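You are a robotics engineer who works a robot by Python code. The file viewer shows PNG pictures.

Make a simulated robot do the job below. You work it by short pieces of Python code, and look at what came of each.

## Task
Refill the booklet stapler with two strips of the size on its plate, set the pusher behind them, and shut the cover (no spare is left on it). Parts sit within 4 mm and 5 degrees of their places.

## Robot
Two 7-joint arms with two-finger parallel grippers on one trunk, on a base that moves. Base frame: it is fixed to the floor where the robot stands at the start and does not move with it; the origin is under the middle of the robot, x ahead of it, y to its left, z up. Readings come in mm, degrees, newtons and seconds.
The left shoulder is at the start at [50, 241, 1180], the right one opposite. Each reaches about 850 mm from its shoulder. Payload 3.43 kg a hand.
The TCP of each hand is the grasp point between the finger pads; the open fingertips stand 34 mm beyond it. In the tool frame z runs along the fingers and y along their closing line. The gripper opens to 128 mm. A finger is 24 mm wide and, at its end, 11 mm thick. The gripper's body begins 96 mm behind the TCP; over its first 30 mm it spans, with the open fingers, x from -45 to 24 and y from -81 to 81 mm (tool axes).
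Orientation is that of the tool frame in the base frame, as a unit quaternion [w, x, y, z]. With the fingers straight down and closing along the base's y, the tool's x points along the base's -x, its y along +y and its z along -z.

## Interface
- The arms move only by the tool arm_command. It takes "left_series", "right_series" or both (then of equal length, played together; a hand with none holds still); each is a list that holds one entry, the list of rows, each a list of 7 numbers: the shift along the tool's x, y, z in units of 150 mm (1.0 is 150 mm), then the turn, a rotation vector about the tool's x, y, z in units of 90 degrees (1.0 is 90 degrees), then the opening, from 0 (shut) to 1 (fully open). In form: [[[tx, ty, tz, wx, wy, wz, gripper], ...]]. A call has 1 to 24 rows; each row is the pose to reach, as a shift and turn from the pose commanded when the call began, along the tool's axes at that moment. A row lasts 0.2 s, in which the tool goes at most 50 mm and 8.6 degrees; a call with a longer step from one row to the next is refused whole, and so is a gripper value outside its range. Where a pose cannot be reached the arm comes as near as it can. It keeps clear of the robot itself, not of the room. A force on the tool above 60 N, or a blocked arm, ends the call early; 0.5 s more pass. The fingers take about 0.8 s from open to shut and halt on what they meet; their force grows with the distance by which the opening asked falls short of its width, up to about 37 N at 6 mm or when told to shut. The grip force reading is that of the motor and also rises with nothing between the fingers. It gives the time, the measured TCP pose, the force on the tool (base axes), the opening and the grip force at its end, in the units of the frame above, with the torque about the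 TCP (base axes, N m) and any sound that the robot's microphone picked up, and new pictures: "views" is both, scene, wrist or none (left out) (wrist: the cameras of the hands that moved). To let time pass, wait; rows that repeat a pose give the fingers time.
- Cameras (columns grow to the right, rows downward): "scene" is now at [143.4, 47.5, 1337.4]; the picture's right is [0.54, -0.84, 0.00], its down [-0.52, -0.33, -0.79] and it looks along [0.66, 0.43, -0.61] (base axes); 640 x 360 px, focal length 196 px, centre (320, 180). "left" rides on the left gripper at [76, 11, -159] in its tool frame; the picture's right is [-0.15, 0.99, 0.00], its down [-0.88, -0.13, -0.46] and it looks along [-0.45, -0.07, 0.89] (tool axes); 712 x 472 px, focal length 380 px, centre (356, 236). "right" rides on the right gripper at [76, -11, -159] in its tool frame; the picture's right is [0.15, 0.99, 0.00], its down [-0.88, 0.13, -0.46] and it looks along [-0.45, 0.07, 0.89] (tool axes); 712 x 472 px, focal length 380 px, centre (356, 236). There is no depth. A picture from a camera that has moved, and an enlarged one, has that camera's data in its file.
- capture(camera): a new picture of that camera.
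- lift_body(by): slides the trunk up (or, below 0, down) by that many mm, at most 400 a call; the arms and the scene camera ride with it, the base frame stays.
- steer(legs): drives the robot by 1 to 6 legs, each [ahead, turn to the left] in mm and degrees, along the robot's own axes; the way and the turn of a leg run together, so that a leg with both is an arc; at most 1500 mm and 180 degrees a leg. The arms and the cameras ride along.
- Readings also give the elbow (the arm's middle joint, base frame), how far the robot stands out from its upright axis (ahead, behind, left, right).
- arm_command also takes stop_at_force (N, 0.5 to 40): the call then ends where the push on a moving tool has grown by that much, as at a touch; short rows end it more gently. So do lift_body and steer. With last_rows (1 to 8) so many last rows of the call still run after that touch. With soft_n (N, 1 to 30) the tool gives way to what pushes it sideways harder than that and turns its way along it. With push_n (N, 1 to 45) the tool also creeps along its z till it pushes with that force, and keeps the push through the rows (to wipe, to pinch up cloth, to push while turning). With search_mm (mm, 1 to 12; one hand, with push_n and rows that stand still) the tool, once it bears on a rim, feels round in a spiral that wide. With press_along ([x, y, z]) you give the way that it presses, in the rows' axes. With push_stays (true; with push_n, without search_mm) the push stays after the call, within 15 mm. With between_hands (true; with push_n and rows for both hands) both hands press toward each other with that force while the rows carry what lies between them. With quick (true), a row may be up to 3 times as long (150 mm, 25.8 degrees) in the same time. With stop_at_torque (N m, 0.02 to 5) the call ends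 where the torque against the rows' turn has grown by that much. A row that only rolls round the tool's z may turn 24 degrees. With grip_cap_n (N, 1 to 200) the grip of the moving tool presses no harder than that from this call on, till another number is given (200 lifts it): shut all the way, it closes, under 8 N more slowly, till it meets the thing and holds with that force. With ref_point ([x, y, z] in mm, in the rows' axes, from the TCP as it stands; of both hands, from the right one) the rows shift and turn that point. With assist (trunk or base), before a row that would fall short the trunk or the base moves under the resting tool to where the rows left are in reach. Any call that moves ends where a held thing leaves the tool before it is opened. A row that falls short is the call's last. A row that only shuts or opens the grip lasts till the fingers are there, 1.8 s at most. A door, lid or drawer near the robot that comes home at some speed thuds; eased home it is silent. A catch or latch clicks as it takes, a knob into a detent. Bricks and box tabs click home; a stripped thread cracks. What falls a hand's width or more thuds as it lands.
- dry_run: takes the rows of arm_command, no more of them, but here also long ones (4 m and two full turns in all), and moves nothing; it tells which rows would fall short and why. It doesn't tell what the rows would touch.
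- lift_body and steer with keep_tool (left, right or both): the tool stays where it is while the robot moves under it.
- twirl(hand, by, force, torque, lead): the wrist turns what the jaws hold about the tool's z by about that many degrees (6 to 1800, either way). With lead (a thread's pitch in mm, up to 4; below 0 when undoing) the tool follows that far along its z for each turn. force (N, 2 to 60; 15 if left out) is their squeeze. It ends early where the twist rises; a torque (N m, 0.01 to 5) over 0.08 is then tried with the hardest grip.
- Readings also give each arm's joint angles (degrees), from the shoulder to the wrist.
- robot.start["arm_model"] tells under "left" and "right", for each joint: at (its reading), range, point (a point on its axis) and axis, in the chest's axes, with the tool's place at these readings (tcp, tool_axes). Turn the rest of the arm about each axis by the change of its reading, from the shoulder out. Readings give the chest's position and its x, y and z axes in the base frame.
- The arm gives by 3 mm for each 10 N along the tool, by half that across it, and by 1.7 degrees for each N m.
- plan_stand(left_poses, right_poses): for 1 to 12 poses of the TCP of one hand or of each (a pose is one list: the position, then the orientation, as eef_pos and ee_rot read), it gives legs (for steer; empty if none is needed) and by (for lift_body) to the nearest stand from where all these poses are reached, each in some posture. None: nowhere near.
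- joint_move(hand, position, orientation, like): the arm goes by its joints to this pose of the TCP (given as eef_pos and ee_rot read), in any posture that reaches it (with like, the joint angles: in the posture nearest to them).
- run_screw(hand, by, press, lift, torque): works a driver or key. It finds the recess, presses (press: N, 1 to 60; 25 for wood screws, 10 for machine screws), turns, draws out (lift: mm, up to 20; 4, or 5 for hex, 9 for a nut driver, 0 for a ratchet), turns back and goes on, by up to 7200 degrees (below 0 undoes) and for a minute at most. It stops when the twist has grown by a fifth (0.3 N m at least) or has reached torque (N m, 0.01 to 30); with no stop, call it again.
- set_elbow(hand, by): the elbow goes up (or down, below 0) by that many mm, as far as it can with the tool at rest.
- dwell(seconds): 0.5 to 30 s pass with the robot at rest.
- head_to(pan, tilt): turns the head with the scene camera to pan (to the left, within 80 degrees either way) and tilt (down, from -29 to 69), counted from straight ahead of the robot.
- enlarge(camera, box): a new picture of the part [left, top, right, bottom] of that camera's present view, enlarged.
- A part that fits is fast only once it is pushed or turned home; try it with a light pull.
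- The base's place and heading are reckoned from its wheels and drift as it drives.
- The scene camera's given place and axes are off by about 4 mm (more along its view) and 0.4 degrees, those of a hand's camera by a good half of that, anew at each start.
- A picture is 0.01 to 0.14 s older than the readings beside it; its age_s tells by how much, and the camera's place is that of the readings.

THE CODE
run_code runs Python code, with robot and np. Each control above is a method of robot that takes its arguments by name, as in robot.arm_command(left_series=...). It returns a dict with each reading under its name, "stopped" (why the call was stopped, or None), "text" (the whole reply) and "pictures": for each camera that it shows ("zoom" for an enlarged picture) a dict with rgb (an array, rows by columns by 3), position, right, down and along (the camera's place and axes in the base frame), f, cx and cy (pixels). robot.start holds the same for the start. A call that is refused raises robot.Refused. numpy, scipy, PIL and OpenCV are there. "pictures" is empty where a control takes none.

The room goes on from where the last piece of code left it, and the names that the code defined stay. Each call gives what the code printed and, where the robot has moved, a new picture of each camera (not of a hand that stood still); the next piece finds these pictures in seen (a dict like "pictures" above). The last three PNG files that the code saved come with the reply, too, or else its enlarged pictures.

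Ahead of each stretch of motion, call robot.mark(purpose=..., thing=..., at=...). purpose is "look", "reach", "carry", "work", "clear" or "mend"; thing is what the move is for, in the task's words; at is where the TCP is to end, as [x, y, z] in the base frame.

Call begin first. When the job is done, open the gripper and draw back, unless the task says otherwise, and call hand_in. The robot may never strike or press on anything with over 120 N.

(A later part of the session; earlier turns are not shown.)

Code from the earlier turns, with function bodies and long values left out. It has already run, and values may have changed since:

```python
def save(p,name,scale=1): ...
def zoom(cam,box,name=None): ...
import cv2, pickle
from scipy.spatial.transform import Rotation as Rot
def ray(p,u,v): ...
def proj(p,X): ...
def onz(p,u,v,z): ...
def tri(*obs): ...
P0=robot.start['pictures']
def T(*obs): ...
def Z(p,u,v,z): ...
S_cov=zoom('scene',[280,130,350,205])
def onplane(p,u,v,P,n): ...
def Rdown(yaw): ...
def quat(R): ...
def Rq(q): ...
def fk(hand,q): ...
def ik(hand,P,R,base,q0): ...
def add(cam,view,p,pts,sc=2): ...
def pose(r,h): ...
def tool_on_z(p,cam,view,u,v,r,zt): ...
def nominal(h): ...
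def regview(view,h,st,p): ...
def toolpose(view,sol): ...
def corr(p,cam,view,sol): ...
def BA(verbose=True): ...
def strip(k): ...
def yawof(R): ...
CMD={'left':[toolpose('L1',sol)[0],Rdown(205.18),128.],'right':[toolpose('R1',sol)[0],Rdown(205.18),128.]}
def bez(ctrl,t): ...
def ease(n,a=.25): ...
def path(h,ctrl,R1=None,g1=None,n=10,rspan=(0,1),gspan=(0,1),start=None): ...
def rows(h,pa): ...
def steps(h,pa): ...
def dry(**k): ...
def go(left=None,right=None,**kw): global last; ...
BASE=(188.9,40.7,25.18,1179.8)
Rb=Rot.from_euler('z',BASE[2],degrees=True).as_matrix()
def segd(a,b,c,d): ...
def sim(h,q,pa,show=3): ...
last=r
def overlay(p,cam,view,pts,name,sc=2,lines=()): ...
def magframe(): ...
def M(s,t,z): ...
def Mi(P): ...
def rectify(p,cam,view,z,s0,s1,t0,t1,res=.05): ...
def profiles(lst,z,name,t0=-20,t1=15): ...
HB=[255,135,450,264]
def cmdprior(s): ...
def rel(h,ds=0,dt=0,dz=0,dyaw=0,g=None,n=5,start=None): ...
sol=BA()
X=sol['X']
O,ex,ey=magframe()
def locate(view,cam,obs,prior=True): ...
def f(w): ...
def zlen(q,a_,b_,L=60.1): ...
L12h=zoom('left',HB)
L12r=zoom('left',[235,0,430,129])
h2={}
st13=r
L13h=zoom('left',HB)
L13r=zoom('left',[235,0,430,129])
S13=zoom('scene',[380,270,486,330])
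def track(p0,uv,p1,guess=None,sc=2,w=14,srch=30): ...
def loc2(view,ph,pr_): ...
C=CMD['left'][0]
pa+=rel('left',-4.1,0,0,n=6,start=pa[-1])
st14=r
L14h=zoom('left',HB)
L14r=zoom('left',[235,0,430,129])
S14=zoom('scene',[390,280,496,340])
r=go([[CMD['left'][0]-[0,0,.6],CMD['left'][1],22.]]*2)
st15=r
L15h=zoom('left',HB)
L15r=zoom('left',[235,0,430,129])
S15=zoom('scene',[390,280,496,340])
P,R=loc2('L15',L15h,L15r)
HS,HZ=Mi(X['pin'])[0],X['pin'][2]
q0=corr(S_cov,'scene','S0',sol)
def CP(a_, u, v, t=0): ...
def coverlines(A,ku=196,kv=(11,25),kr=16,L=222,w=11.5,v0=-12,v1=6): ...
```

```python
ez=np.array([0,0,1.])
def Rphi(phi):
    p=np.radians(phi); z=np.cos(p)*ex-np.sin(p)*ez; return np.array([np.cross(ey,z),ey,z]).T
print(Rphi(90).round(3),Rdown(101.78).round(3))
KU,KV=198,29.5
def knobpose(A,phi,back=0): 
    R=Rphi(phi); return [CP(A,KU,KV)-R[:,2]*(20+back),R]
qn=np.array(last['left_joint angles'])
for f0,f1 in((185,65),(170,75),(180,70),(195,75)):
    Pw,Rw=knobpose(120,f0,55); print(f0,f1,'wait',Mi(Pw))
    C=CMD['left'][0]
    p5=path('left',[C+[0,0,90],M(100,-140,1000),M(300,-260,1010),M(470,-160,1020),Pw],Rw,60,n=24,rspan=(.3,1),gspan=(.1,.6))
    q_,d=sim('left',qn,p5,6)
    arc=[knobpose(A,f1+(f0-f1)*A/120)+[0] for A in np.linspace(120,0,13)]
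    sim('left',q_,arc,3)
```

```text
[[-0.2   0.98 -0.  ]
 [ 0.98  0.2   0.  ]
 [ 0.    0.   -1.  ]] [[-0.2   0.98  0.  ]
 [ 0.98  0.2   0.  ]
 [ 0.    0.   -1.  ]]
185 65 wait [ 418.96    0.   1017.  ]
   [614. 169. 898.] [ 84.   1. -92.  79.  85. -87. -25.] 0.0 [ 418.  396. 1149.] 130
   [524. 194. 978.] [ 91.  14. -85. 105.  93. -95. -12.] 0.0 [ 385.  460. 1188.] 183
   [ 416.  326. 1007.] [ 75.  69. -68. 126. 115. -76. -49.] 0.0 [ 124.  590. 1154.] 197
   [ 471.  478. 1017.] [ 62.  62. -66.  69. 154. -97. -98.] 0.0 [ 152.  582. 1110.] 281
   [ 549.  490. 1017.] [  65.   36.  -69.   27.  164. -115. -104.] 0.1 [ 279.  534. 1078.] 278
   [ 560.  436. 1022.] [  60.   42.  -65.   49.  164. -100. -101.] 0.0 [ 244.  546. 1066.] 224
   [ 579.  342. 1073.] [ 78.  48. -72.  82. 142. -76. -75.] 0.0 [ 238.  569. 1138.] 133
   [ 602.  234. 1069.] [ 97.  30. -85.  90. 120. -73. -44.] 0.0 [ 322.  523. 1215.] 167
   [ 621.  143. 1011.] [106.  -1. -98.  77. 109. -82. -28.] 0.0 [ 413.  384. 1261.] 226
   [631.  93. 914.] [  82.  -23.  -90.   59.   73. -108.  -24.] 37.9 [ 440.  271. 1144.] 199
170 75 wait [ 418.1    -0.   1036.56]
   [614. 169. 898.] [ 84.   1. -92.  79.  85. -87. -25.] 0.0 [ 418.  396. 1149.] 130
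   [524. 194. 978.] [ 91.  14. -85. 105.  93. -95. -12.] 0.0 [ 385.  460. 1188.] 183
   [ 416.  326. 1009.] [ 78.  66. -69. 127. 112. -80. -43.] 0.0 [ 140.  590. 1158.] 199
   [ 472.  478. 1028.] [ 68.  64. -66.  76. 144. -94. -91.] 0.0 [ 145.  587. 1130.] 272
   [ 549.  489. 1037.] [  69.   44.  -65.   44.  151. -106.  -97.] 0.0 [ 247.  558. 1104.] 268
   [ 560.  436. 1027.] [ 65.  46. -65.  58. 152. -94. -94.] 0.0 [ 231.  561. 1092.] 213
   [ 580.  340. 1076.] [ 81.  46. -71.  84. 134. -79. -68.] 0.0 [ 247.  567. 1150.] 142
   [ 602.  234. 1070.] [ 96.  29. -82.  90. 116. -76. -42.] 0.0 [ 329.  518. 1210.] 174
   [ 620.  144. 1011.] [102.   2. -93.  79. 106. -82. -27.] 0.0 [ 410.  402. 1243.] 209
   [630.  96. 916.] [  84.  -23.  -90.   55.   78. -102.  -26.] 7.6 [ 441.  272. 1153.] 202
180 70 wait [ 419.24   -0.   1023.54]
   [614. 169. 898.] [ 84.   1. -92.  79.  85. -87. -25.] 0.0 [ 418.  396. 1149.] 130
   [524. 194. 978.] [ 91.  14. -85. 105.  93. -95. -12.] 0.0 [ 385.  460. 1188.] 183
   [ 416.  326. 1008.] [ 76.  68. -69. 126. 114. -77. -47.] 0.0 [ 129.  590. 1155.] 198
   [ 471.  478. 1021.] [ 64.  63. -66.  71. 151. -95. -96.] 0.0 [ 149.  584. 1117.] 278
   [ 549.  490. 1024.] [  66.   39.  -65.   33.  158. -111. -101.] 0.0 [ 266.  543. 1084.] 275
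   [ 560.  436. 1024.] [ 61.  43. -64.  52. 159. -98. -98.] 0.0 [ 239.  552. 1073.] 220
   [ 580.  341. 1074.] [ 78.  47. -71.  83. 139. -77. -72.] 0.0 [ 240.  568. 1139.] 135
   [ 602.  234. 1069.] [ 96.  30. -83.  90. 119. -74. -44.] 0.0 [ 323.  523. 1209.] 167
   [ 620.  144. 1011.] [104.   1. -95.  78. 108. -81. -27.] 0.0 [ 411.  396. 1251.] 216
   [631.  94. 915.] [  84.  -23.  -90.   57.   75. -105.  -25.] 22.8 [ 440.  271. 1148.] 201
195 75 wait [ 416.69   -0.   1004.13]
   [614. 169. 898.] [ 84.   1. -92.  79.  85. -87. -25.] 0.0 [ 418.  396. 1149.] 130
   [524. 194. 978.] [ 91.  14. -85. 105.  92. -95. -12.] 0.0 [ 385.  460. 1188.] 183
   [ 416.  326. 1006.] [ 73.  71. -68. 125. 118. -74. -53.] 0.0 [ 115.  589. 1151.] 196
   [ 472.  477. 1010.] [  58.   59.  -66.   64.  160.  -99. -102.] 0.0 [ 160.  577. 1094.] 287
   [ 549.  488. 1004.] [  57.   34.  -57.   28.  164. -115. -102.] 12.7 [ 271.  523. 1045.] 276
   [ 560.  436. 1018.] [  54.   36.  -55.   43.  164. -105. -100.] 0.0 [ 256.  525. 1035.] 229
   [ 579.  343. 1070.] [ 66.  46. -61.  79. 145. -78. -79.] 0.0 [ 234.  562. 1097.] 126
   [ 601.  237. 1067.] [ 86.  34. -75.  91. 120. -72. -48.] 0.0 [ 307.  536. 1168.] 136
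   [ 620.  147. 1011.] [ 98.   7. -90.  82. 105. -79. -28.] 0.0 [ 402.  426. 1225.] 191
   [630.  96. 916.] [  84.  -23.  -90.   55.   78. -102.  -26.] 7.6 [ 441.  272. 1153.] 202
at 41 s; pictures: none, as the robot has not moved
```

```python
Pw,Rw=knobpose(120,175,50); C=CMD['left'][0]
p5=path('left',[C+[0,0,80],C+[0,0,90],M(90,-170,990),M(290,-270,1010),M(480,-170,1025),Pw],Rw,55,n=24,rspan=(.3,1),gspan=(.15,.6))
for P,R,g in p5: print(Mi(P).round(0),Mi(P+34*R[:,2]).round(0),Mi(P-110*R[:,2]).round(0),round(g))
X=sol['X']; dp=X['pbRNb']-X['poFNb']; dp[2]=0; dp/=np.linalg.norm(dp); yp=np.degrees(np.arctan2(dp[1],dp[0]))
pf=(X['poFF']+X['poFN'])/2; GP=pf+16*dp+[0,0,29.5]; print(yp,pf,GP)
H5=GP+[0,0,17]
pr=path('right',[[775,0,1000],[H5[0],H5[1],970],[H5[0],H5[1],920],H5],Rdown(yp),26,n=19)
pr=[list(CMD['right'])]*5+pr
dry(left=p5,right=pr); print(sim('left',qn,p5,0),sim('right',last['right_joint angles'],pr,6))
```

```text
[ 91.  -1. 898.] [ 91.  -1. 864.] [  91.   -1. 1008.] 22
[ 91.  -1. 909.] [ 91.  -1. 875.] [  91.   -1. 1019.] 22
[ 91.  -3. 926.] [ 91.  -3. 892.] [  91.   -3. 1036.] 22
[ 92. -10. 946.] [ 92. -10. 912.] [  92.  -10. 1056.] 22
[ 98. -30. 963.] [ 98. -30. 929.] [  98.  -30. 1073.] 22
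[110. -56. 974.] [110. -56. 940.] [ 110.  -56. 1084.] 25
[126. -81. 981.] [126. -81. 947.] [ 126.  -81. 1091.] 29
[ 146. -104.  987.] [ 146. -104.  953.] [ 146. -104. 1097.] 33
[ 168. -125.  992.] [ 165. -125.  958.] [ 179. -125. 1101.] 36
[ 194. -142.  996.] [ 187. -142.  963.] [ 216. -142. 1104.] 40
[ 221. -156. 1000.] [ 210. -156.  967.] [ 255. -156. 1104.] 44
[ 250. -166. 1004.] [ 236. -166.  973.] [ 295. -165. 1104.] 48
[ 280. -171. 1007.] [ 263. -171.  978.] [ 336. -171. 1102.] 51
[ 311. -171. 1011.] [ 290. -171.  984.] [ 376. -170. 1099.] 55
[ 341. -165. 1014.] [ 317. -165.  990.] [ 416. -165. 1095.] 55
[ 369. -153. 1018.] [ 343. -153.  996.] [ 452. -153. 1089.] 55
[ 393. -134. 1021.] [ 365. -134. 1002.] [ 484. -134. 1083.] 55
[ 411. -110. 1024.] [ 381. -110. 1008.] [ 508. -110. 1076.] 55
[ 422.  -81. 1026.] [ 391.  -81. 1013.] [ 524.  -81. 1067.] 55
[ 425.  -54. 1028.] [ 392.  -54. 1018.] [ 531.  -54. 1059.] 55
[ 423.  -33. 1029.] [ 390.  -33. 1021.] [ 531.  -33. 1051.] 55
[ 420.  -17. 1029.] [ 386.  -17. 1024.] [ 528.  -17. 1046.] 55
[ 416.   -6. 1029.] [ 382.   -6. 1026.] [ 525.   -6. 1041.] 55
[ 414.   -0. 1030.] [ 380.    0. 1027.] [ 524.    0. 1039.] 55
112.05284820045111 [800.67  60.27 792.27] [794.66  75.1  821.77]
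{'left': (np.float64(30.806692367034167), np.float64(6.269982818594978)), 'right': (np.float64(20.227693332546256), np.float64(0.0686860177467919))}
every row is in reach
   [ 730. -120. 1000.] [103.  72. -96. 106. -84.  96. -51.] 0.0 [ 563. -368. 1205.] 535
   [ 735. -107. 1000.] [103.  69. -96. 105. -84.  95. -50.] 0.0 [ 571. -358. 1207.] 526
   [771.  -4. 985.] [ 99.  49. -96.  89. -84.  91. -47.] 0.0 [ 625. -267. 1213.] 448
   [794.  72. 903.] [ 90.  34. -99.  74. -87.  82. -48.] 0.0 [ 646. -187. 1179.] 367
   [795.  75. 839.] [  84.   32. -100.   70.  -90.   76.  -49.] 0.0 [ 645. -175. 1149.] 338
(array([  66.9 ,   42.26,  -64.92,   40.63,  154.76, -106.89,  -98.88]), np.float64(130.14058997697745)) (array([  84.27,   32.14, -100.45,   69.62,  -89.89,   75.67,  -48.96]), np.float64(337.8328275643295))
at 41 s; pictures: scene
```

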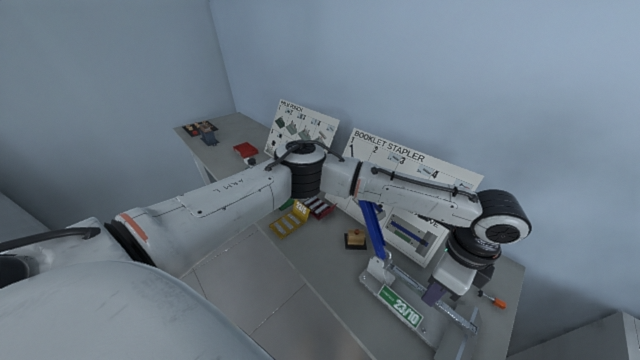

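```python
robot.mark(purpose='reach',thing='pusher',at=GP.tolist())
r=go(p5,pr); st16=r
RB=[262,135,457,264]
R16=zoom('right',[262,115,457,244]); regview('R16','right',st16,R16); save(R16,'z1.png',2)
S16=zoom('scene',[380,255,522,335]); save(S16,'z2.png',2)
print({n:(2*proj(corr(R16,'right','R16',sol),sol['X'][n])).round(0) for n in ('poFF','poFN','poRF','poRN','pbRF','pbRNb')})
```

```text
left cmd [ 549.65  485.14 1029.64] read [ 549.4  484.9 1029.9] d [-0.25 -0.24  0.26] drot [ 0.19 -0.03 -0.12] F [0.1, -1.0, -0.3] T [-0.02, -0.03, -0.02] w 55.5 gf 0.1 elbow [251.7, 548.7, 1086.1] q [65.3, 41.5, -59.7, 40.3, 150.9, -107.7, -97.7]
right cmd [794.66  75.1  838.77] read [795.7  75.2 839.4] d [1.04 0.1  0.63] drot [-0.09  0.06 -0.13] F [0.6, 0.5, -0.2] T [-0.01, -0.01, -0.01] w 27.0 gf 0.0 elbow [642.5, -172.7, 1146.3] q [84.0, 31.9, -100.0, 69.1, -90.2, 76.0, -49.1]
stopped None chest [188.1, 40.3, 1181.5] clock 46.8 {"left joints allow a turn about the tool's z of": [80.0, -270.0], "right joints allow a turn about the tool's z of": [220.0, -120.0]}
{'poFF': array([731., 752.]), 'poFN': array([580., 734.]), 'poRF': array([773., 507.]), 'poRN': array([614., 484.]), 'pbRF': array([844.,  79.]), 'pbRNb': array([667.,  12.])}
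at 47 s; pictures: scene, right, left, z1.png, z2.png
```

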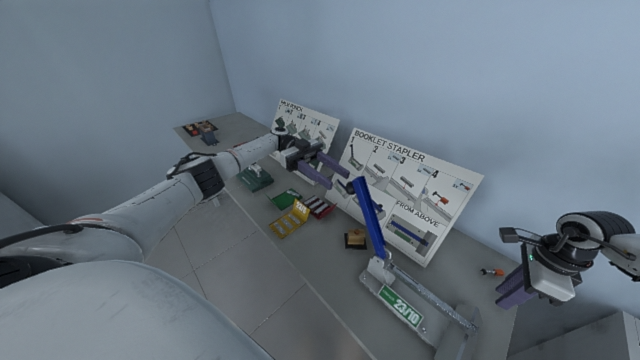

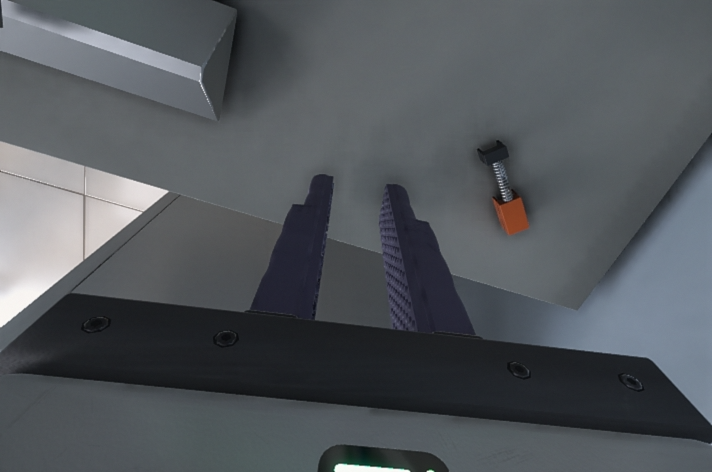

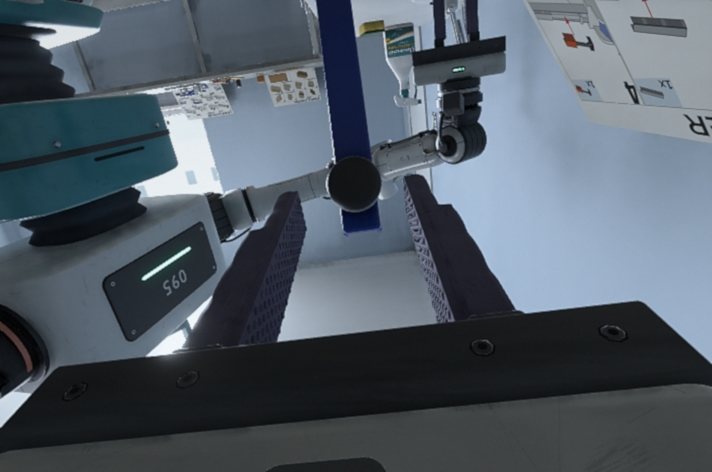

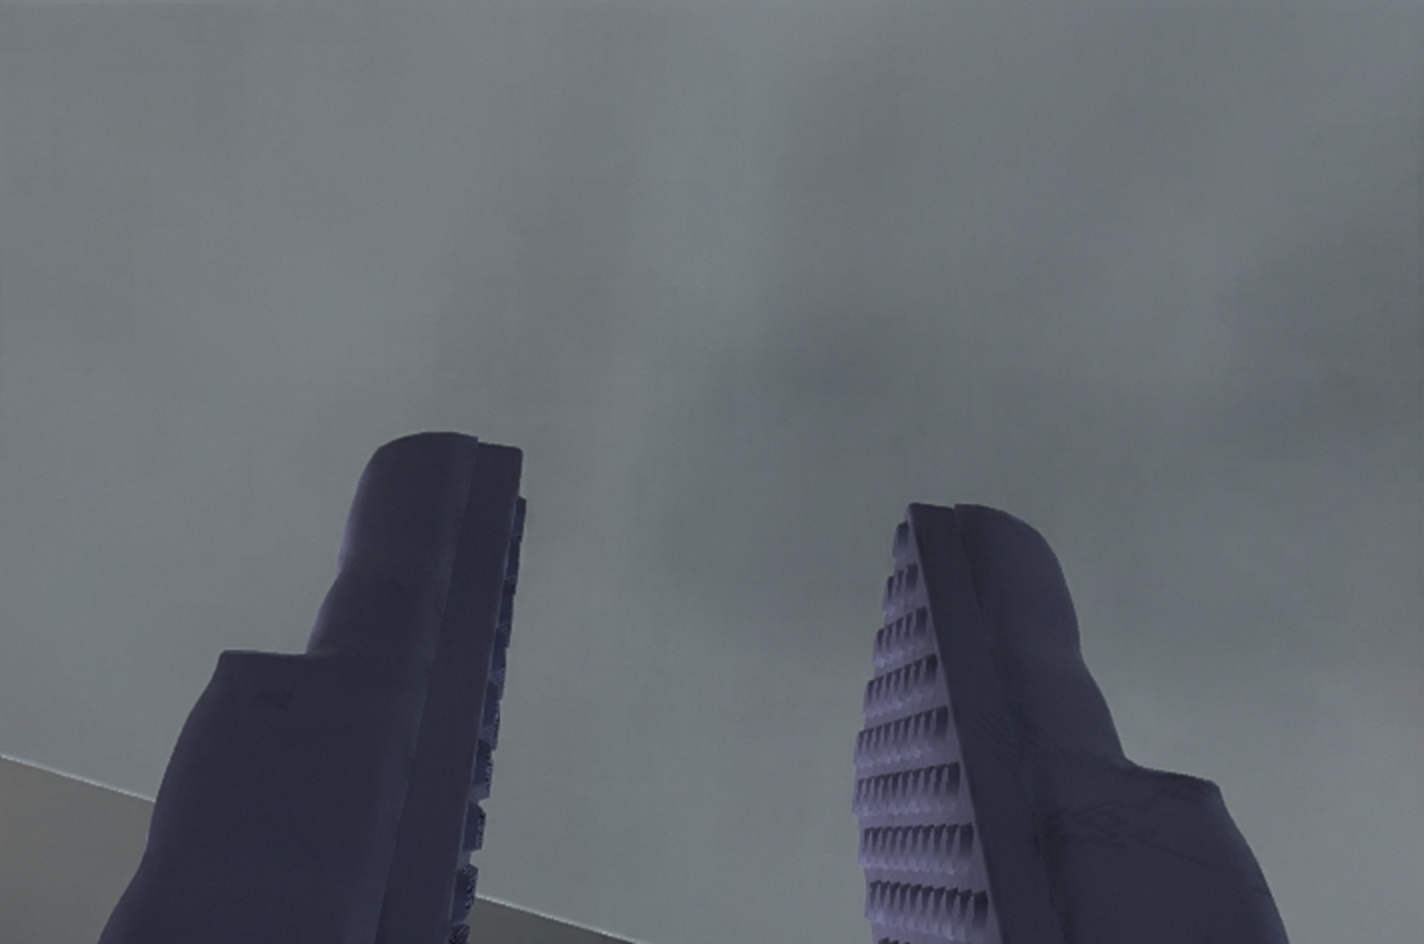

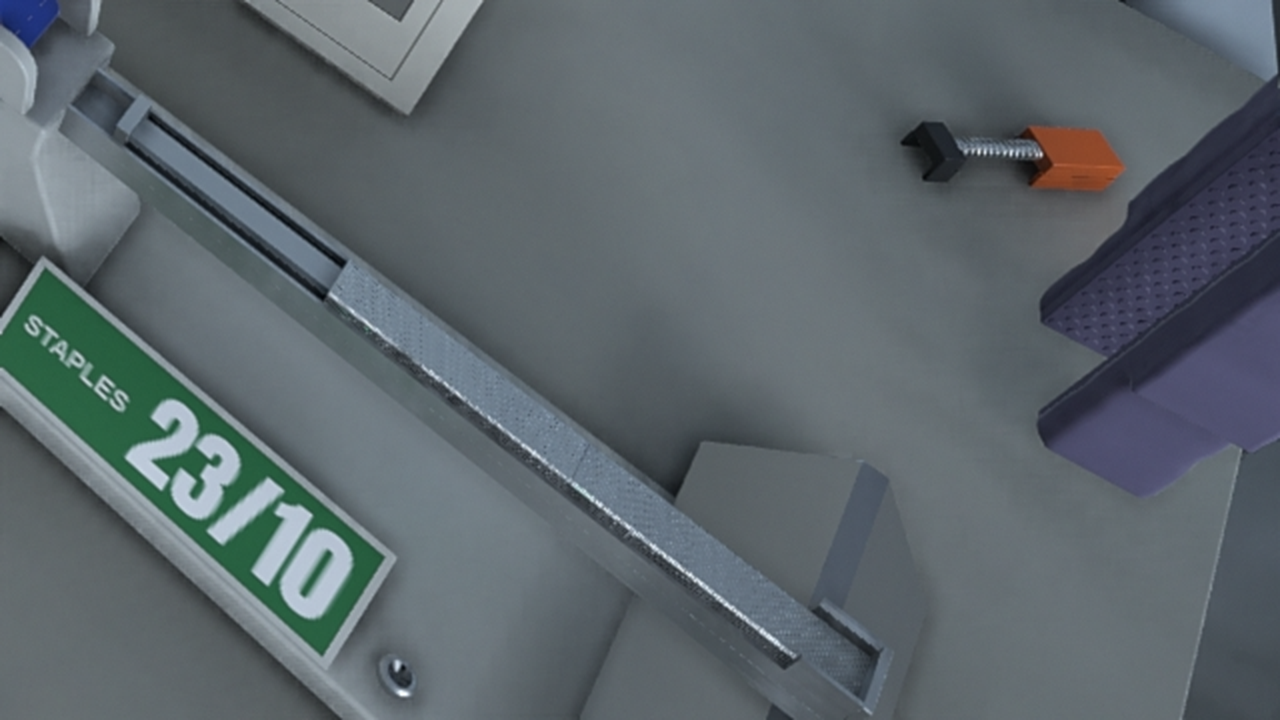

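```python
print(st16['text'])
R16p=zoom('right',[420,130,590,243]); save(R16p,'z1.png',2)
S16p=zoom('scene',[440,243,546,303]); save(S16p,'z2.png',2)
S16a=zoom('scene',[160,90,560,315]); save(S16a,'z3.png',2)
```

```text
clock: 46.8
left_eef_pos: [549.4, 484.9, 1029.9]
left_ee_rot: [0.523, 0.467, 0.572, -0.426]
left_force: [0.1, -1.0, -0.3]
left_ft_torque: [-0.02, -0.03, -0.02]
left_grip_width: 55.5
left_grip_force: 0.1
left_joint angles: [65.3, 41.5, -59.7, 40.3, 150.9, -107.7, -97.7]
left_elbow: [251.7, 548.7, 1086.1]
right_eef_pos: [795.7, 75.2, 839.4]
right_ee_rot: [0.0, 0.56, 0.829, -0.001]
right_force: [0.6, 0.5, -0.2]
right_ft_torque: [-0.01, -0.01, -0.01]
right_grip_width: 27.0
right_grip_force: 0.0
right_joint angles: [84.0, 31.9, -100.0, 69.1, -90.2, 76.0, -49.1]
right_elbow: [642.5, -172.7, 1146.3]
left joints allow a turn about the tool's z of: [80.0, -270.0]
right joints allow a turn about the tool's z of: [220.0, -120.0]
trunk travel left (down, up): [-352.0, 49.0]
robot x, y, heading: [186.6, 37.9, 25.3]
stands out: [630.0, 280.0, 522.0, 456.0]
chest position: [188.1, 40.3, 1181.5]
chest axes: [[0.905, 0.4254, 0.0], [-0.4254, 0.905, 0.0], [0.0, 0.0, 1.0]]
head pan, tilt: [32.9, 37.9]
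at 47 s; pictures: z1.png, z2.png, z3.png
```

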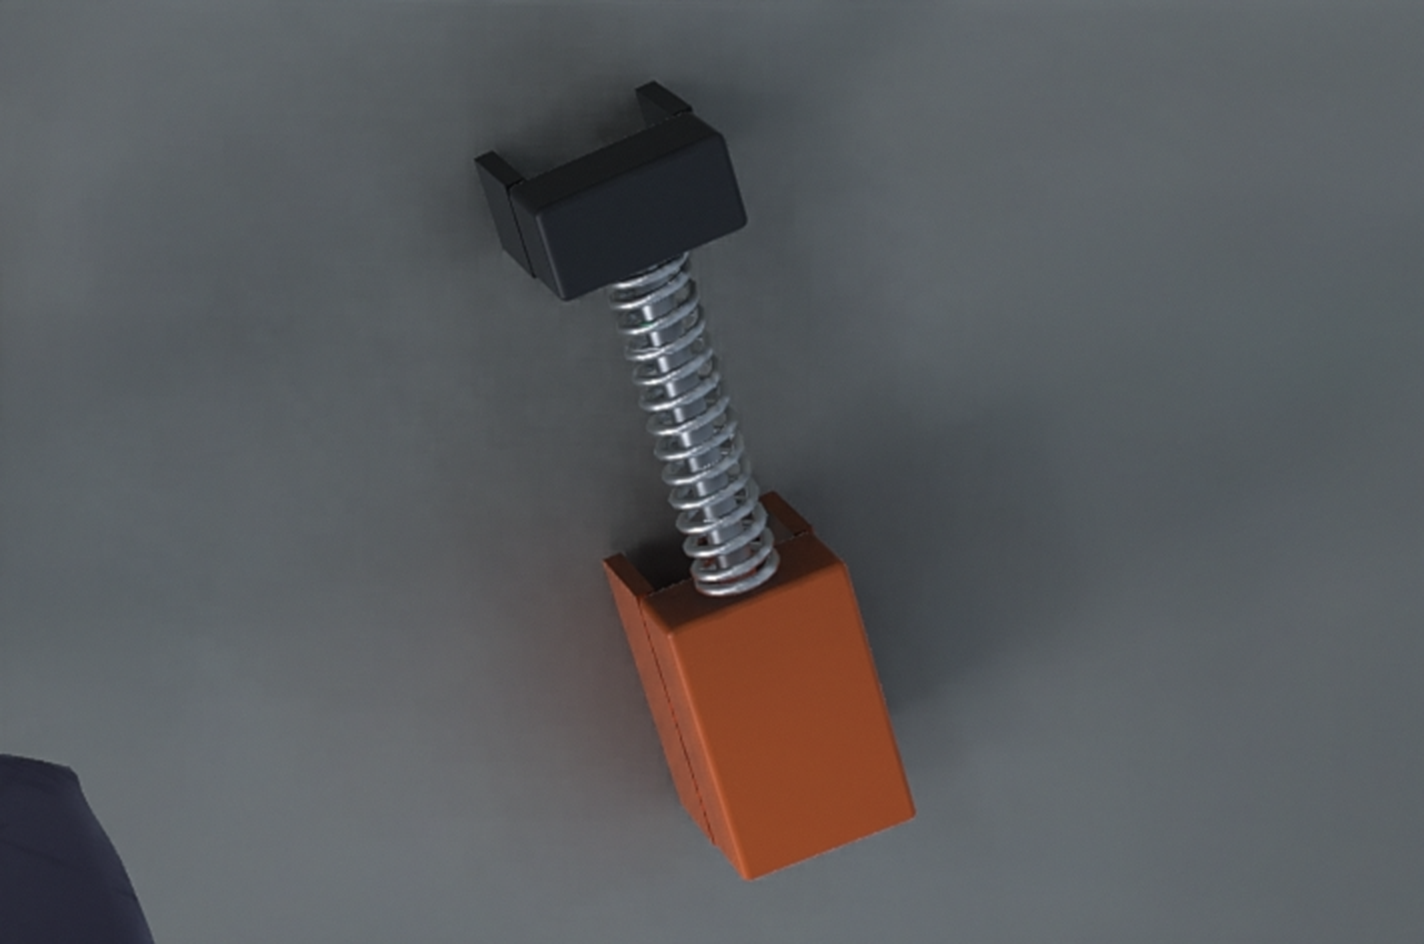

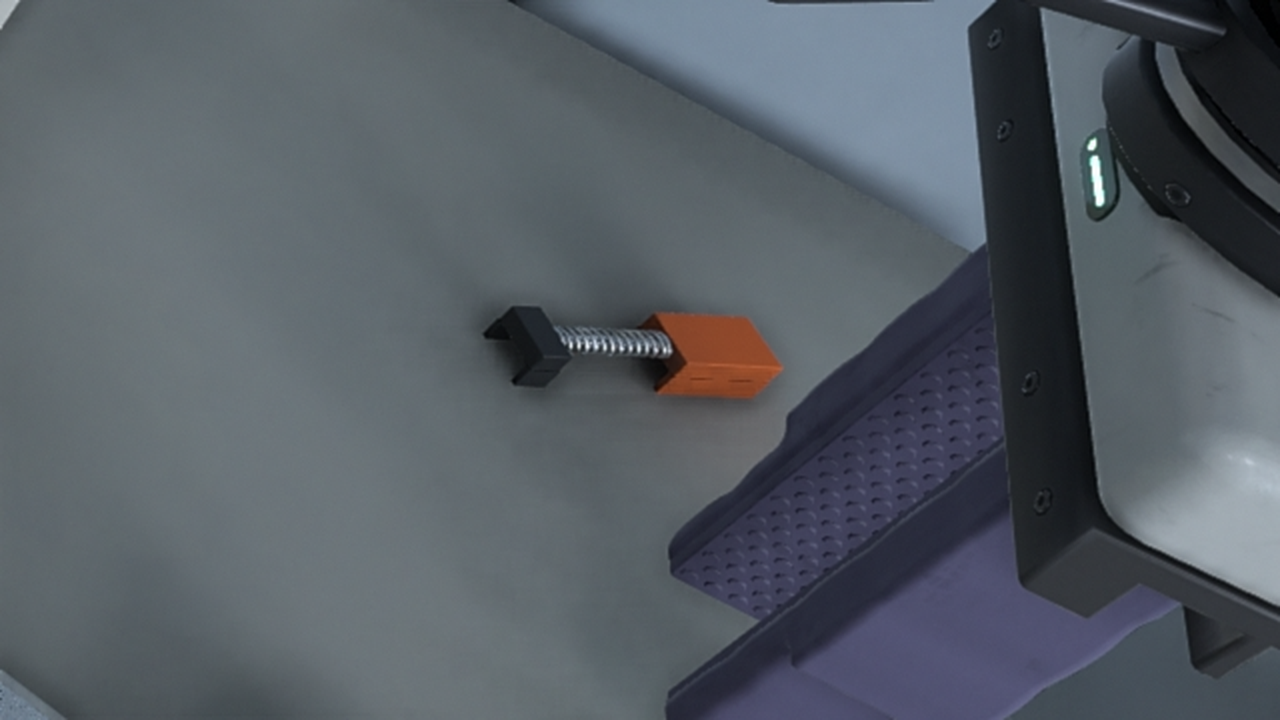

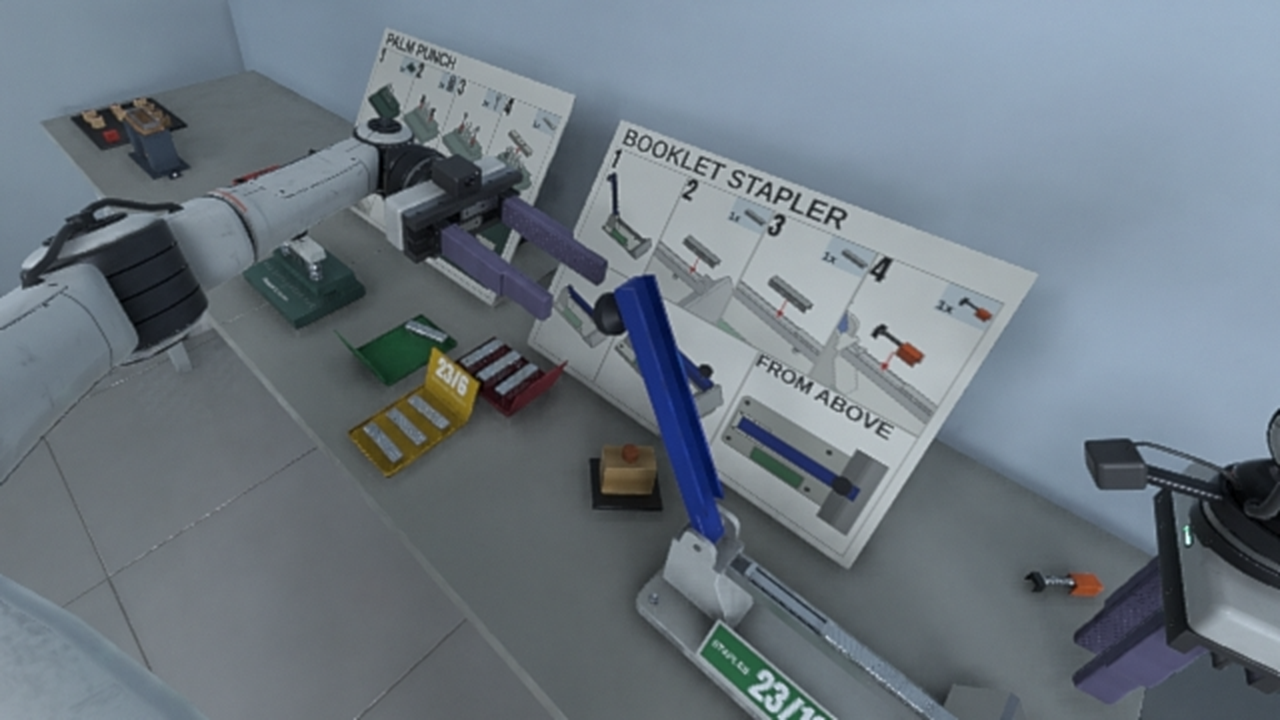

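```python
locate('S16','scene',[(S16,{'plRU':(43,257),'plFU':(396,558),'plFL':(326,669),'noseF':(893,651),'scrFN':(398,675),'postFF':(153,103)},2)])
q=corr(R16p,'right','R16',sol); qs_=corr(S16p,'scene','S16',sol)
NP={}
for n,a_,b_,z in[('poFF',(748,317),(916,816),792.3),('poFN',(784,368),(747,882),792.3),('poRF',(655,312),(845,562),792.3),('poRN',(688,364),(670,632),792.3),('pbRF',(513,306),(721,133),792.3),('pbRN',(542,358),(537,213),792.3),('pbRNb',(515,385),(473,160),779.5),('poRNb',(659,395),(603,561),779.5)]:
    NP[n]=Z(q,*b_,z); print(n,T((qs_,*a_),(q,*b_)),NP[n],Z(qs_,*a_,z))
pf=(NP['poFF']+NP['poFN'])/2; pb=(NP['pbRF']+NP['pbRN'])/2; dp=pb-pf; print('length',np.linalg.norm(dp),'width',np.linalg.norm(NP['poFF']-NP['poFN'])); dp/=np.linalg.norm(dp); yp=np.degrees(np.arctan2(dp[1],dp[0]))
Pt,Rt=toolpose('R16',sol); print(yp,Pt,yawof(Rt),CMD['right'][0],yawof(CMD['right'][1]))
qf=corr(seen['right'],'right','R16',sol)
print('table far edge',Mi(onz(qf,578,309,779.5)),Mi(onz(qf,711,137,779.5)))
GP=pf+16*dp+[0,0,29.5]; print('GP',GP,Mi(GP))
qa=corr(S16a,'scene','S16',sol); print('placard',Mi(Z(qa,850,568,779.5)),Mi(onplane(qa,1037/2,273/2,M(131,0,0),ex)))
offP=CMD['right'][0]-Pt; offY=yawof(CMD['right'][1])-yawof(Rt)
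H6=GP+offP+[0,0,15]; C=CMD['right'][0]
pr=path('right',[(C+H6)/2+[0,0,14],H6],Rdown(yp+offY),None,n=7)
dry(right=pr); print(sim('right',last['right_joint angles'],pr+[[GP,pr[-1][1],0]],6))
print(2*proj(corr(R16,'right','tool',sol),[[12,-14,34],[12,14,34]]))
```

```text
S16 [-0.03  0.06  0.2  -0.02 -0.04  0.06] res [-0.3 -0.4  0.5 -0.1 -0.1  0.2 -0.2 -0.   0.6  0.1 -0.6  0.1]
poFF (array([896.21, 108.48, 793.85]), array([0.22, 0.22])) [897.37 108.   792.3 ] [897.77 108.6  792.3 ]
poFN (array([889.1 ,  98.3 , 793.98]), array([0.26, 0.26])) [890.33  97.69 792.3 ] [890.75  98.41 792.3 ]
poRF (array([878.82, 120.81, 793.57]), array([0.2, 0.2])) [879.63 120.48 792.3 ] [880.11 120.95 792.3 ]
poRN (array([872.22, 110.57, 792.69]), array([0.26, 0.26])) [872.53 110.25 792.3 ] [872.5  110.79 792.3 ]
pbRF (array([852.24, 139.51, 792.66]), array([0.18, 0.18])) [852.41 139.33 792.3 ] [852.59 139.68 792.3 ]
pbRN (array([845.83, 129.34, 791.18]), array([0.31, 0.31])) [845.38 129.11 792.3 ] [844.66 129.67 792.3 ]
pbRNb (array([844.56, 129.29, 779.73]), array([0.28, 0.28])) [844.69 128.99 779.5 ] [844.75 129.56 779.5 ]
poRNb (array([871.98, 110.15, 779.07]), array([0.04, 0.04])) [871.76 110.18 779.5 ] [871.52 110.21 779.5 ]
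length 54.81367265009128 width 12.485785716939862
145.0897124756971 [795.39  75.34 839.2 ] 111.94318502664056 [794.66  75.1  838.77] 112.05284820045112
table far edge [-76.35 338.94 779.5 ] [ 54.25 341.1  779.5 ]
GP [880.73 112.   821.8 ] [-18.62 248.39 821.8 ]
placard [128.41 120.01 779.5 ] [131.   384.83 983.83]
{'right': (np.float64(16.34707945619165), np.float64(5.74890218392954))}
right hand would fall short: row 7 (row 7: joint 4 at its end (1 is at the shoulder); short by 5.0 mm and 1.0 degrees; the last pose is in reach with the trunk moved by -50.0 mm; with assist the robot looks for a place from which the rows are in reach)
   [801.  78. 840.] [  84.   31. -100.   67.  -90.   76.  -53.] 0.0 [ 645. -170. 1148.] 341
   [880. 112. 836.] [  80.    3.  -96.    8.  -85.   79. -115.] 3.1 [ 611.  -21. 1125.] 374
   [881. 112. 822.] [  79.    3.  -96.    7.  -85.   78. -115.] 5.8 [ 610.  -22. 1118.] 368
(array([  78.97,    2.62,  -96.35,    7.5 ,  -84.69,   77.51, -115.07]), np.float64(340.5174478304235))
[[526.18 446.68]
 [905.01 498.93]]
at 47 s; pictures: scene
```

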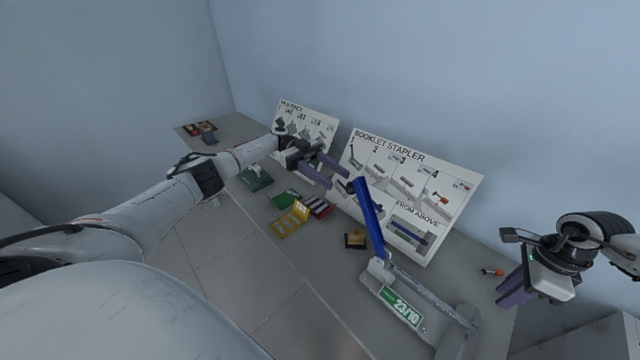

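```python
full={'f':380.,'cx':356.,'cy':236.,'position':None}
qa=corr(full,'left','L5',sol); qb=corr(full,'left','L12',sol); q2=corr(full,'left','L2',sol); q1_=corr(full,'left','L1',sol)
def rob(P): return Rb.T@(P-[188.5,40.5,0])
for nm,a_,b_ in[('bolt',(32,257),(47,298)),('knee corner',(93,181),(102,226)),('knee low',(118,277),(126,313))]:
    Y,e=tri((qa,*a_),(qb,*b_)); print(nm,Y,e,rob(Y),Mi(Y))
print('table edge',Mi(onz(qb,219,347,779.5)),Mi(onz(qb,81,0,779.5)),'robot centre',Mi(np.array([188.5,40.5,0])),'leg',rob(np.array([525,12,0.])))
for z in(300,400,500,600): print(z,rob(onz(qa,170,205,z)),Mi(onz(qa,170,205,z)),rob(onz(q1_,20,33,z)),rob(onz(q1_,140,11,z)))
print('L2 knee',[rob(onz(q2,272,320,z)) for z in(100,300,400,500)])
regview('L16','left',st16,seen['left']); q16=corr(full,'left','L16',sol)
print('chest front',Mi(onplane(q16,222,250,M(40,0,0),ex)),Mi(onplane(q16,178,150,M(40,0,0),ex)))
print('R0 leg',tri((P0['right'],349,119),(P0['scene'],364,341)))
BASE0=BASE
for adv in(0,40,60):
    BASE=(BASE0[0]+adv*.905,BASE0[1]+adv*.425,BASE0[2],1181.5); tb=np.array([BASE[0],BASE[1],BASE[3]]); print('adv',adv)
    sim('right',last['right_joint angles'],[[GP,pr[-1][1],0]],6)
    sim('left',last['left_joint angles'],[CMD['left']]+[knobpose(A,85+90*A/120)+[0] for A in np.linspace(120,0,13)],4)
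BASE=BASE0; tb=np.array([BASE[0],BASE[1],BASE[3]])
```

```text
bolt [195.51 -90.87 624.53] [1.43 1.43] [ -49.55 -121.87  624.53] [ -78.09 -463.75  624.53]
knee corner [277.21   9.41 587.36] [3.82 3.82] [ 67.05 -65.88 587.36] [   3.5  -363.39  587.36]
knee low [ 270.36 -149.47  578.16] [3.11 3.11] [  -6.75 -206.74  578.16] [-150.67 -402.36  578.16]
table edge [ -68.44 -158.81  779.5 ] [ 226.45 -156.06  779.5 ] robot centre [  51.96 -443.93    0.  ] leg [ 292.4  -168.96    0.  ]
300 [ -39.06 -186.59  300.  ] [-138.59 -438.49  300.  ] [ 141.72 -243.6   300.  ] [140.57  26.45 300.  ]
400 [  25.71 -168.43  400.  ] [-105.86 -379.72  400.  ] [ 155.   -166.59  400.  ] [153.97  74.11 400.  ]
500 [  90.47 -150.28  500.  ] [ -73.13 -320.96  500.  ] [168.27 -89.58 500.  ] [167.37 121.76 500.  ]
600 [ 155.24 -132.13  600.  ] [ -40.4 -262.2  600. ] [181.54 -12.57 600.  ] [180.77 169.42 600.  ]
L2 knee [array([  -8.97, -118.66,  100.  ]), array([102.99,  14.2 , 300.  ]), array([158.96,  80.63, 400.  ]), array([214.94, 147.06, 500.  ])]
chest front [  40.   -236.84 1173.36] [  40.   -255.98 1014.69]
R0 leg (array([522.78,  12.58,  12.63]), array([0.28, 0.28]))
adv 0
   [881. 112. 822.] [  79.    3.  -97.    8.  -84.   77. -115.] 6.1 [ 610.  -22. 1119.] 367
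   [ 550.  485. 1030.] [  65.   41.  -60.   40.  151. -108.  -98.] 0.0 [ 254.  550. 1088.] 266
   [ 580.  341. 1074.] [ 74.  46. -65.  83. 136. -79. -71.] 0.0 [ 242.  565. 1127.] 135
   [ 608.  203. 1054.] [ 92.  25. -80.  90. 112. -75. -38.] 0.0 [ 346.  504. 1197.] 177
   [627. 110. 950.] [ 96.  -9. -97.  71.  99. -82. -25.] 0.0 [ 433.  349. 1212.] 193
   [630.  99. 916.] [  94.  -17. -102.   63.   97.  -85.  -25.] 0.0 [ 441.  305. 1198.] 203
adv 40
   [881. 112. 822.] [ 81.  21. -98.  44. -88.  76. -96.] 0.0 [ 676.  -96. 1131.] 370
   [ 550.  485. 1030.] [  58.   51.  -58.   59.  155. -100.  -96.] 0.0 [ 233.  584. 1082.] 266
   [ 580.  341. 1074.] [ 71.  52. -64.  94. 136. -75. -67.] 0.0 [ 246.  593. 1125.] 135
   [ 608.  203. 1054.] [ 92.  28. -79. 100. 110. -73. -31.] 0.0 [ 371.  532. 1195.] 177
   [627. 110. 950.] [ 97.  -7. -96.  81.  98. -82. -17.] 0.0 [ 467.  374. 1215.] 175
   [630.  99. 916.] [  95.  -15. -101.   73.   97.  -84.  -16.] 0.0 [ 476.  330. 1203.] 179
adv 60
   [881. 112. 822.] [ 81.  25. -99.  55. -89.  75. -90.] 0.0 [ 698. -114. 1135.] 370
   [ 550.  485. 1030.] [ 56.  56. -58.  66. 156. -97. -96.] 0.0 [ 227.  598. 1084.] 266
   [ 580.  341. 1074.] [ 70.  55. -63.  99. 136. -72. -66.] 0.0 [ 248.  605. 1126.] 135
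   [ 608.  203. 1054.] [ 92.  29. -79. 105. 109. -72. -28.] 0.0 [ 384.  545. 1195.] 176
   [627. 110. 950.] [ 97.  -7. -96.  85.  98. -81. -13.] 0.0 [ 484.  384. 1217.] 168
   [630.  99. 916.] [  95.  -15. -101.   77.   97.  -84.  -13.] 0.0 [ 494.  340. 1205.] 169
at 47 s; pictures: none, as the robot has not moved
```

```python
robot.mark(purpose='reach',thing='pusher',at=GP.tolist())
r=robot.steer(legs=[[35,0]],keep_tool='left'); last=r; st17=r; print(r['text'])
R17=zoom('right',[350,120,545,249]); regview('R17','right',st17,R17); save(R17,'z1.png',2)
print({n:(2*proj(corr(R17,'right','R17',sol),NP[n])).round(0) for n in NP})
```

```text
clock: 48.2
left_eef_pos: [547.7, 484.7, 1028.5]
left_ee_rot: [0.523, 0.466, 0.573, -0.424]
left_force: [0.8, 0.4, -0.2]
left_ft_torque: [-0.01, 0.01, -0.01]
left_grip_width: 55.5
left_grip_force: 0.0
left_joint angles: [58.8, 50.1, -57.1, 56.7, 153.2, -101.3, -95.4]
left_elbow: [231.1, 580.0, 1081.3]
right_eef_pos: [825.9, 89.3, 839.8]
right_ee_rot: [0.0, 0.56, 0.828, -0.001]
right_force: [0.1, -0.7, 0.8]
right_ft_torque: [-0.01, -0.02, -0.01]
right_grip_width: 27.0
right_grip_force: 0.1
right_joint angles: [84.0, 31.9, -100.0, 69.1, -90.2, 76.1, -49.1]
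right_elbow: [675.3, -160.5, 1145.8]
trunk travel left (down, up): [-352.0, 49.0]
robot x, y, heading: [224.0, 55.0, 25.0]
stands out: [630.0, 280.0, 537.0, 455.0]
chest position: [218.1, 53.5, 1180.9]
chest axes: [[0.9053, 0.4247, 0.0004], [-0.4247, 0.9053, 0.0], [-0.0004, -0.0002, 1.0]]
head pan, tilt: [32.9, 37.9]
{'poFF': array([916., 748.]), 'poFN': array([772., 807.]), 'poRF': array([837., 524.]), 'poRN': array([688., 586.]), 'pbRF': array([701., 145.]), 'pbRN': array([544., 216.]), 'pbRNb': array([511., 172.]), 'poRNb': array([649., 526.])}
at 48 s; pictures: scene, right, z1.png
```

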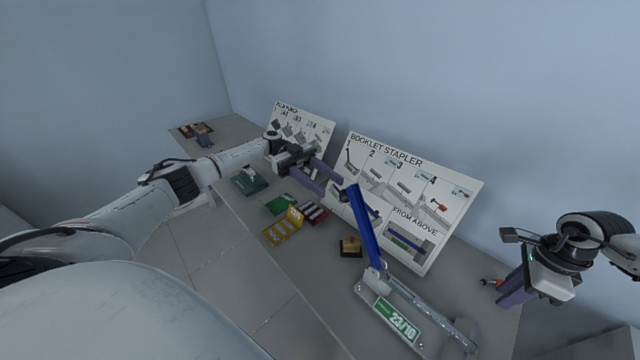

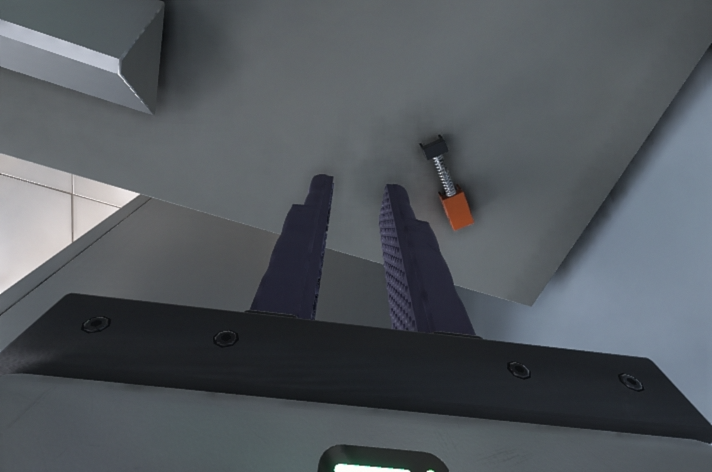

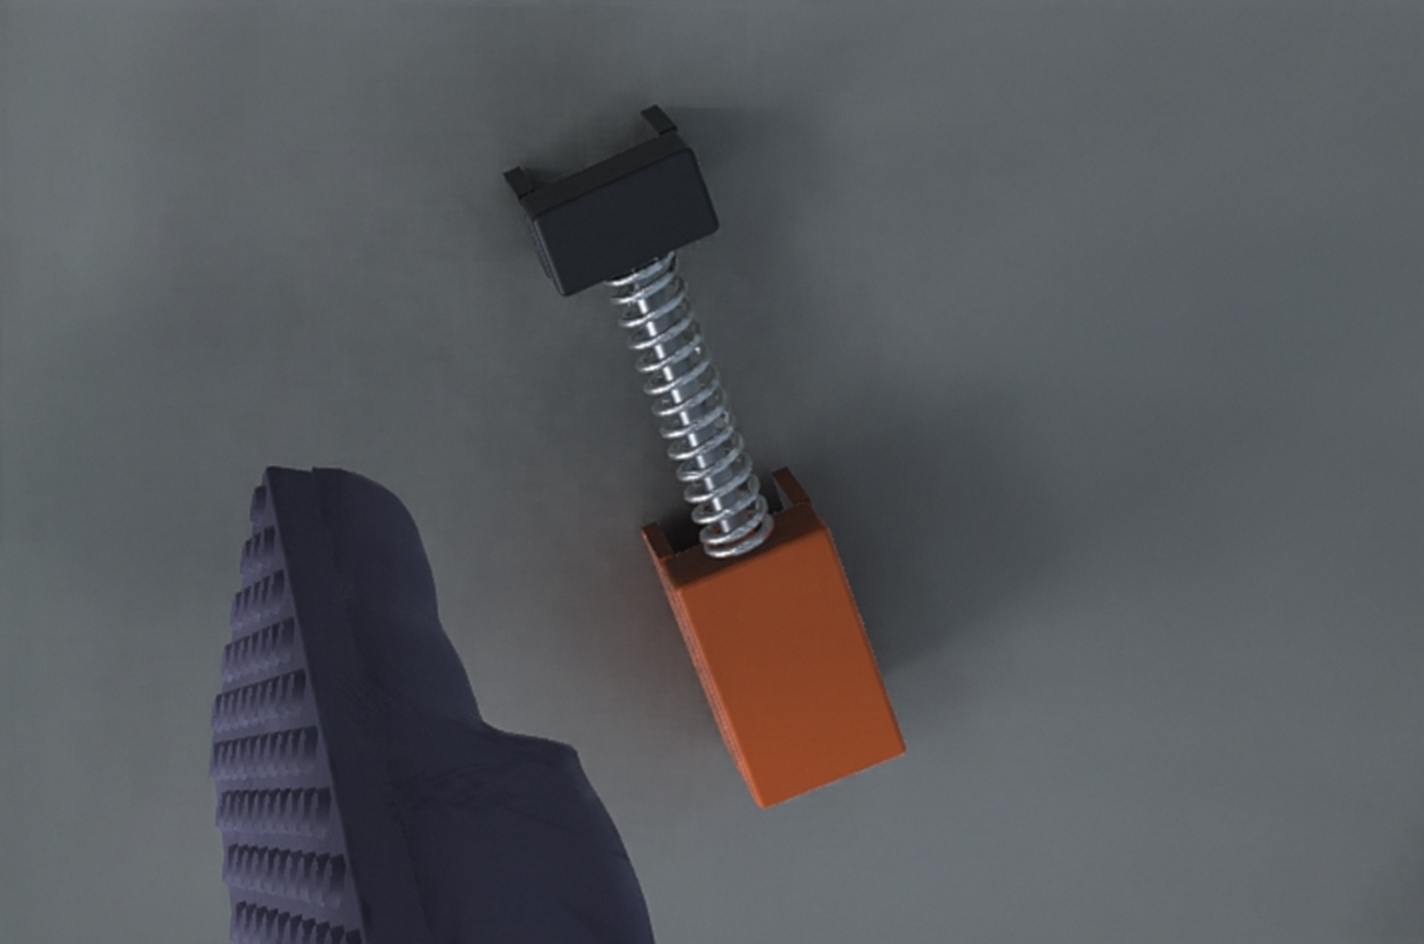

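```python
BASE=(218.6,53.6,25.15,1181.2); Rb=Rot.from_euler('z',BASE[2],degrees=True).as_matrix(); tb=np.array([BASE[0],BASE[1],BASE[3]])
q=corr(R17,'right','R17',sol)
N2={n:Z(q,*uv,792.3) for n,uv in {'poFF':(907,750),'poFN':(763,809),'poRF':(828,526),'poRN':(678,588),'pbRF':(692,146),'pbRN':(535,217)}.items()}
pf=(N2['poFF']+N2['poFN'])/2; pb=(N2['pbRF']+N2['pbRN'])/2; dp=pb-pf; print('length',np.linalg.norm(dp)); dp/=np.linalg.norm(dp); yp=np.degrees(np.arctan2(dp[1],dp[0]))
Pt,Rt=toolpose('R17',sol); CMD['right'][0]=Pt.copy(); CMD['right'][1]=Rdown(yawof(Rt))
GP=pf+16*dp+[0,0,29.7]; print(GP,yp,Pt)
H6=GP+[0,0,9]
pr=path('right',[(Pt+H6)/2+[0,0,12],H6+[0,0,16],H6],Rdown(yp),24,n=8,rspan=(0,.9))
dry(right=pr)
r=go(None,pr); st18=r
R18=zoom('right',[262,115,457,244]); regview('R18','right',st18,R18); save(R18,'z1.png',2)
print({n:(2*proj(corr(R18,'right','R18',sol),N2[n])).round(0) for n in N2})
```

```text
length 54.92121529565685
[880.23 111.52 822.  ] 145.01485531089213 [825.47  89.27 840.07]
{'right': (np.float64(10.213371767328677), np.float64(5.678419409745237))}
every row is in reach
right cmd [880.23 111.52 831.  ] read [880.4 112.6 829.8] d [ 0.17  1.08 -1.2 ] drot [-0.44  0.14  0.07] F [0.9, 0.2, -0.5] T [-0.01, 0.0, 0.01] w 23.8 gf 0.0 elbow [668.8, -86.4, 1133.9] q [81.4, 18.6, -97.7, 40.9, -87.7, 77.3, -97.4]
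stopped None chest [218.6, 53.6, 1180.9] clock 50.3 {"right joints allow a turn about the tool's z of": [270.0, -70.0]}
{'poFF': array([735., 799.]), 'poFN': array([578., 780.]), 'poRF': array([779., 542.]), 'poRN': array([615., 520.]), 'pbRF': array([854.,  99.]), 'pbRN': array([677.,  74.])}
at 50 s; pictures: scene, right, z1.png
```

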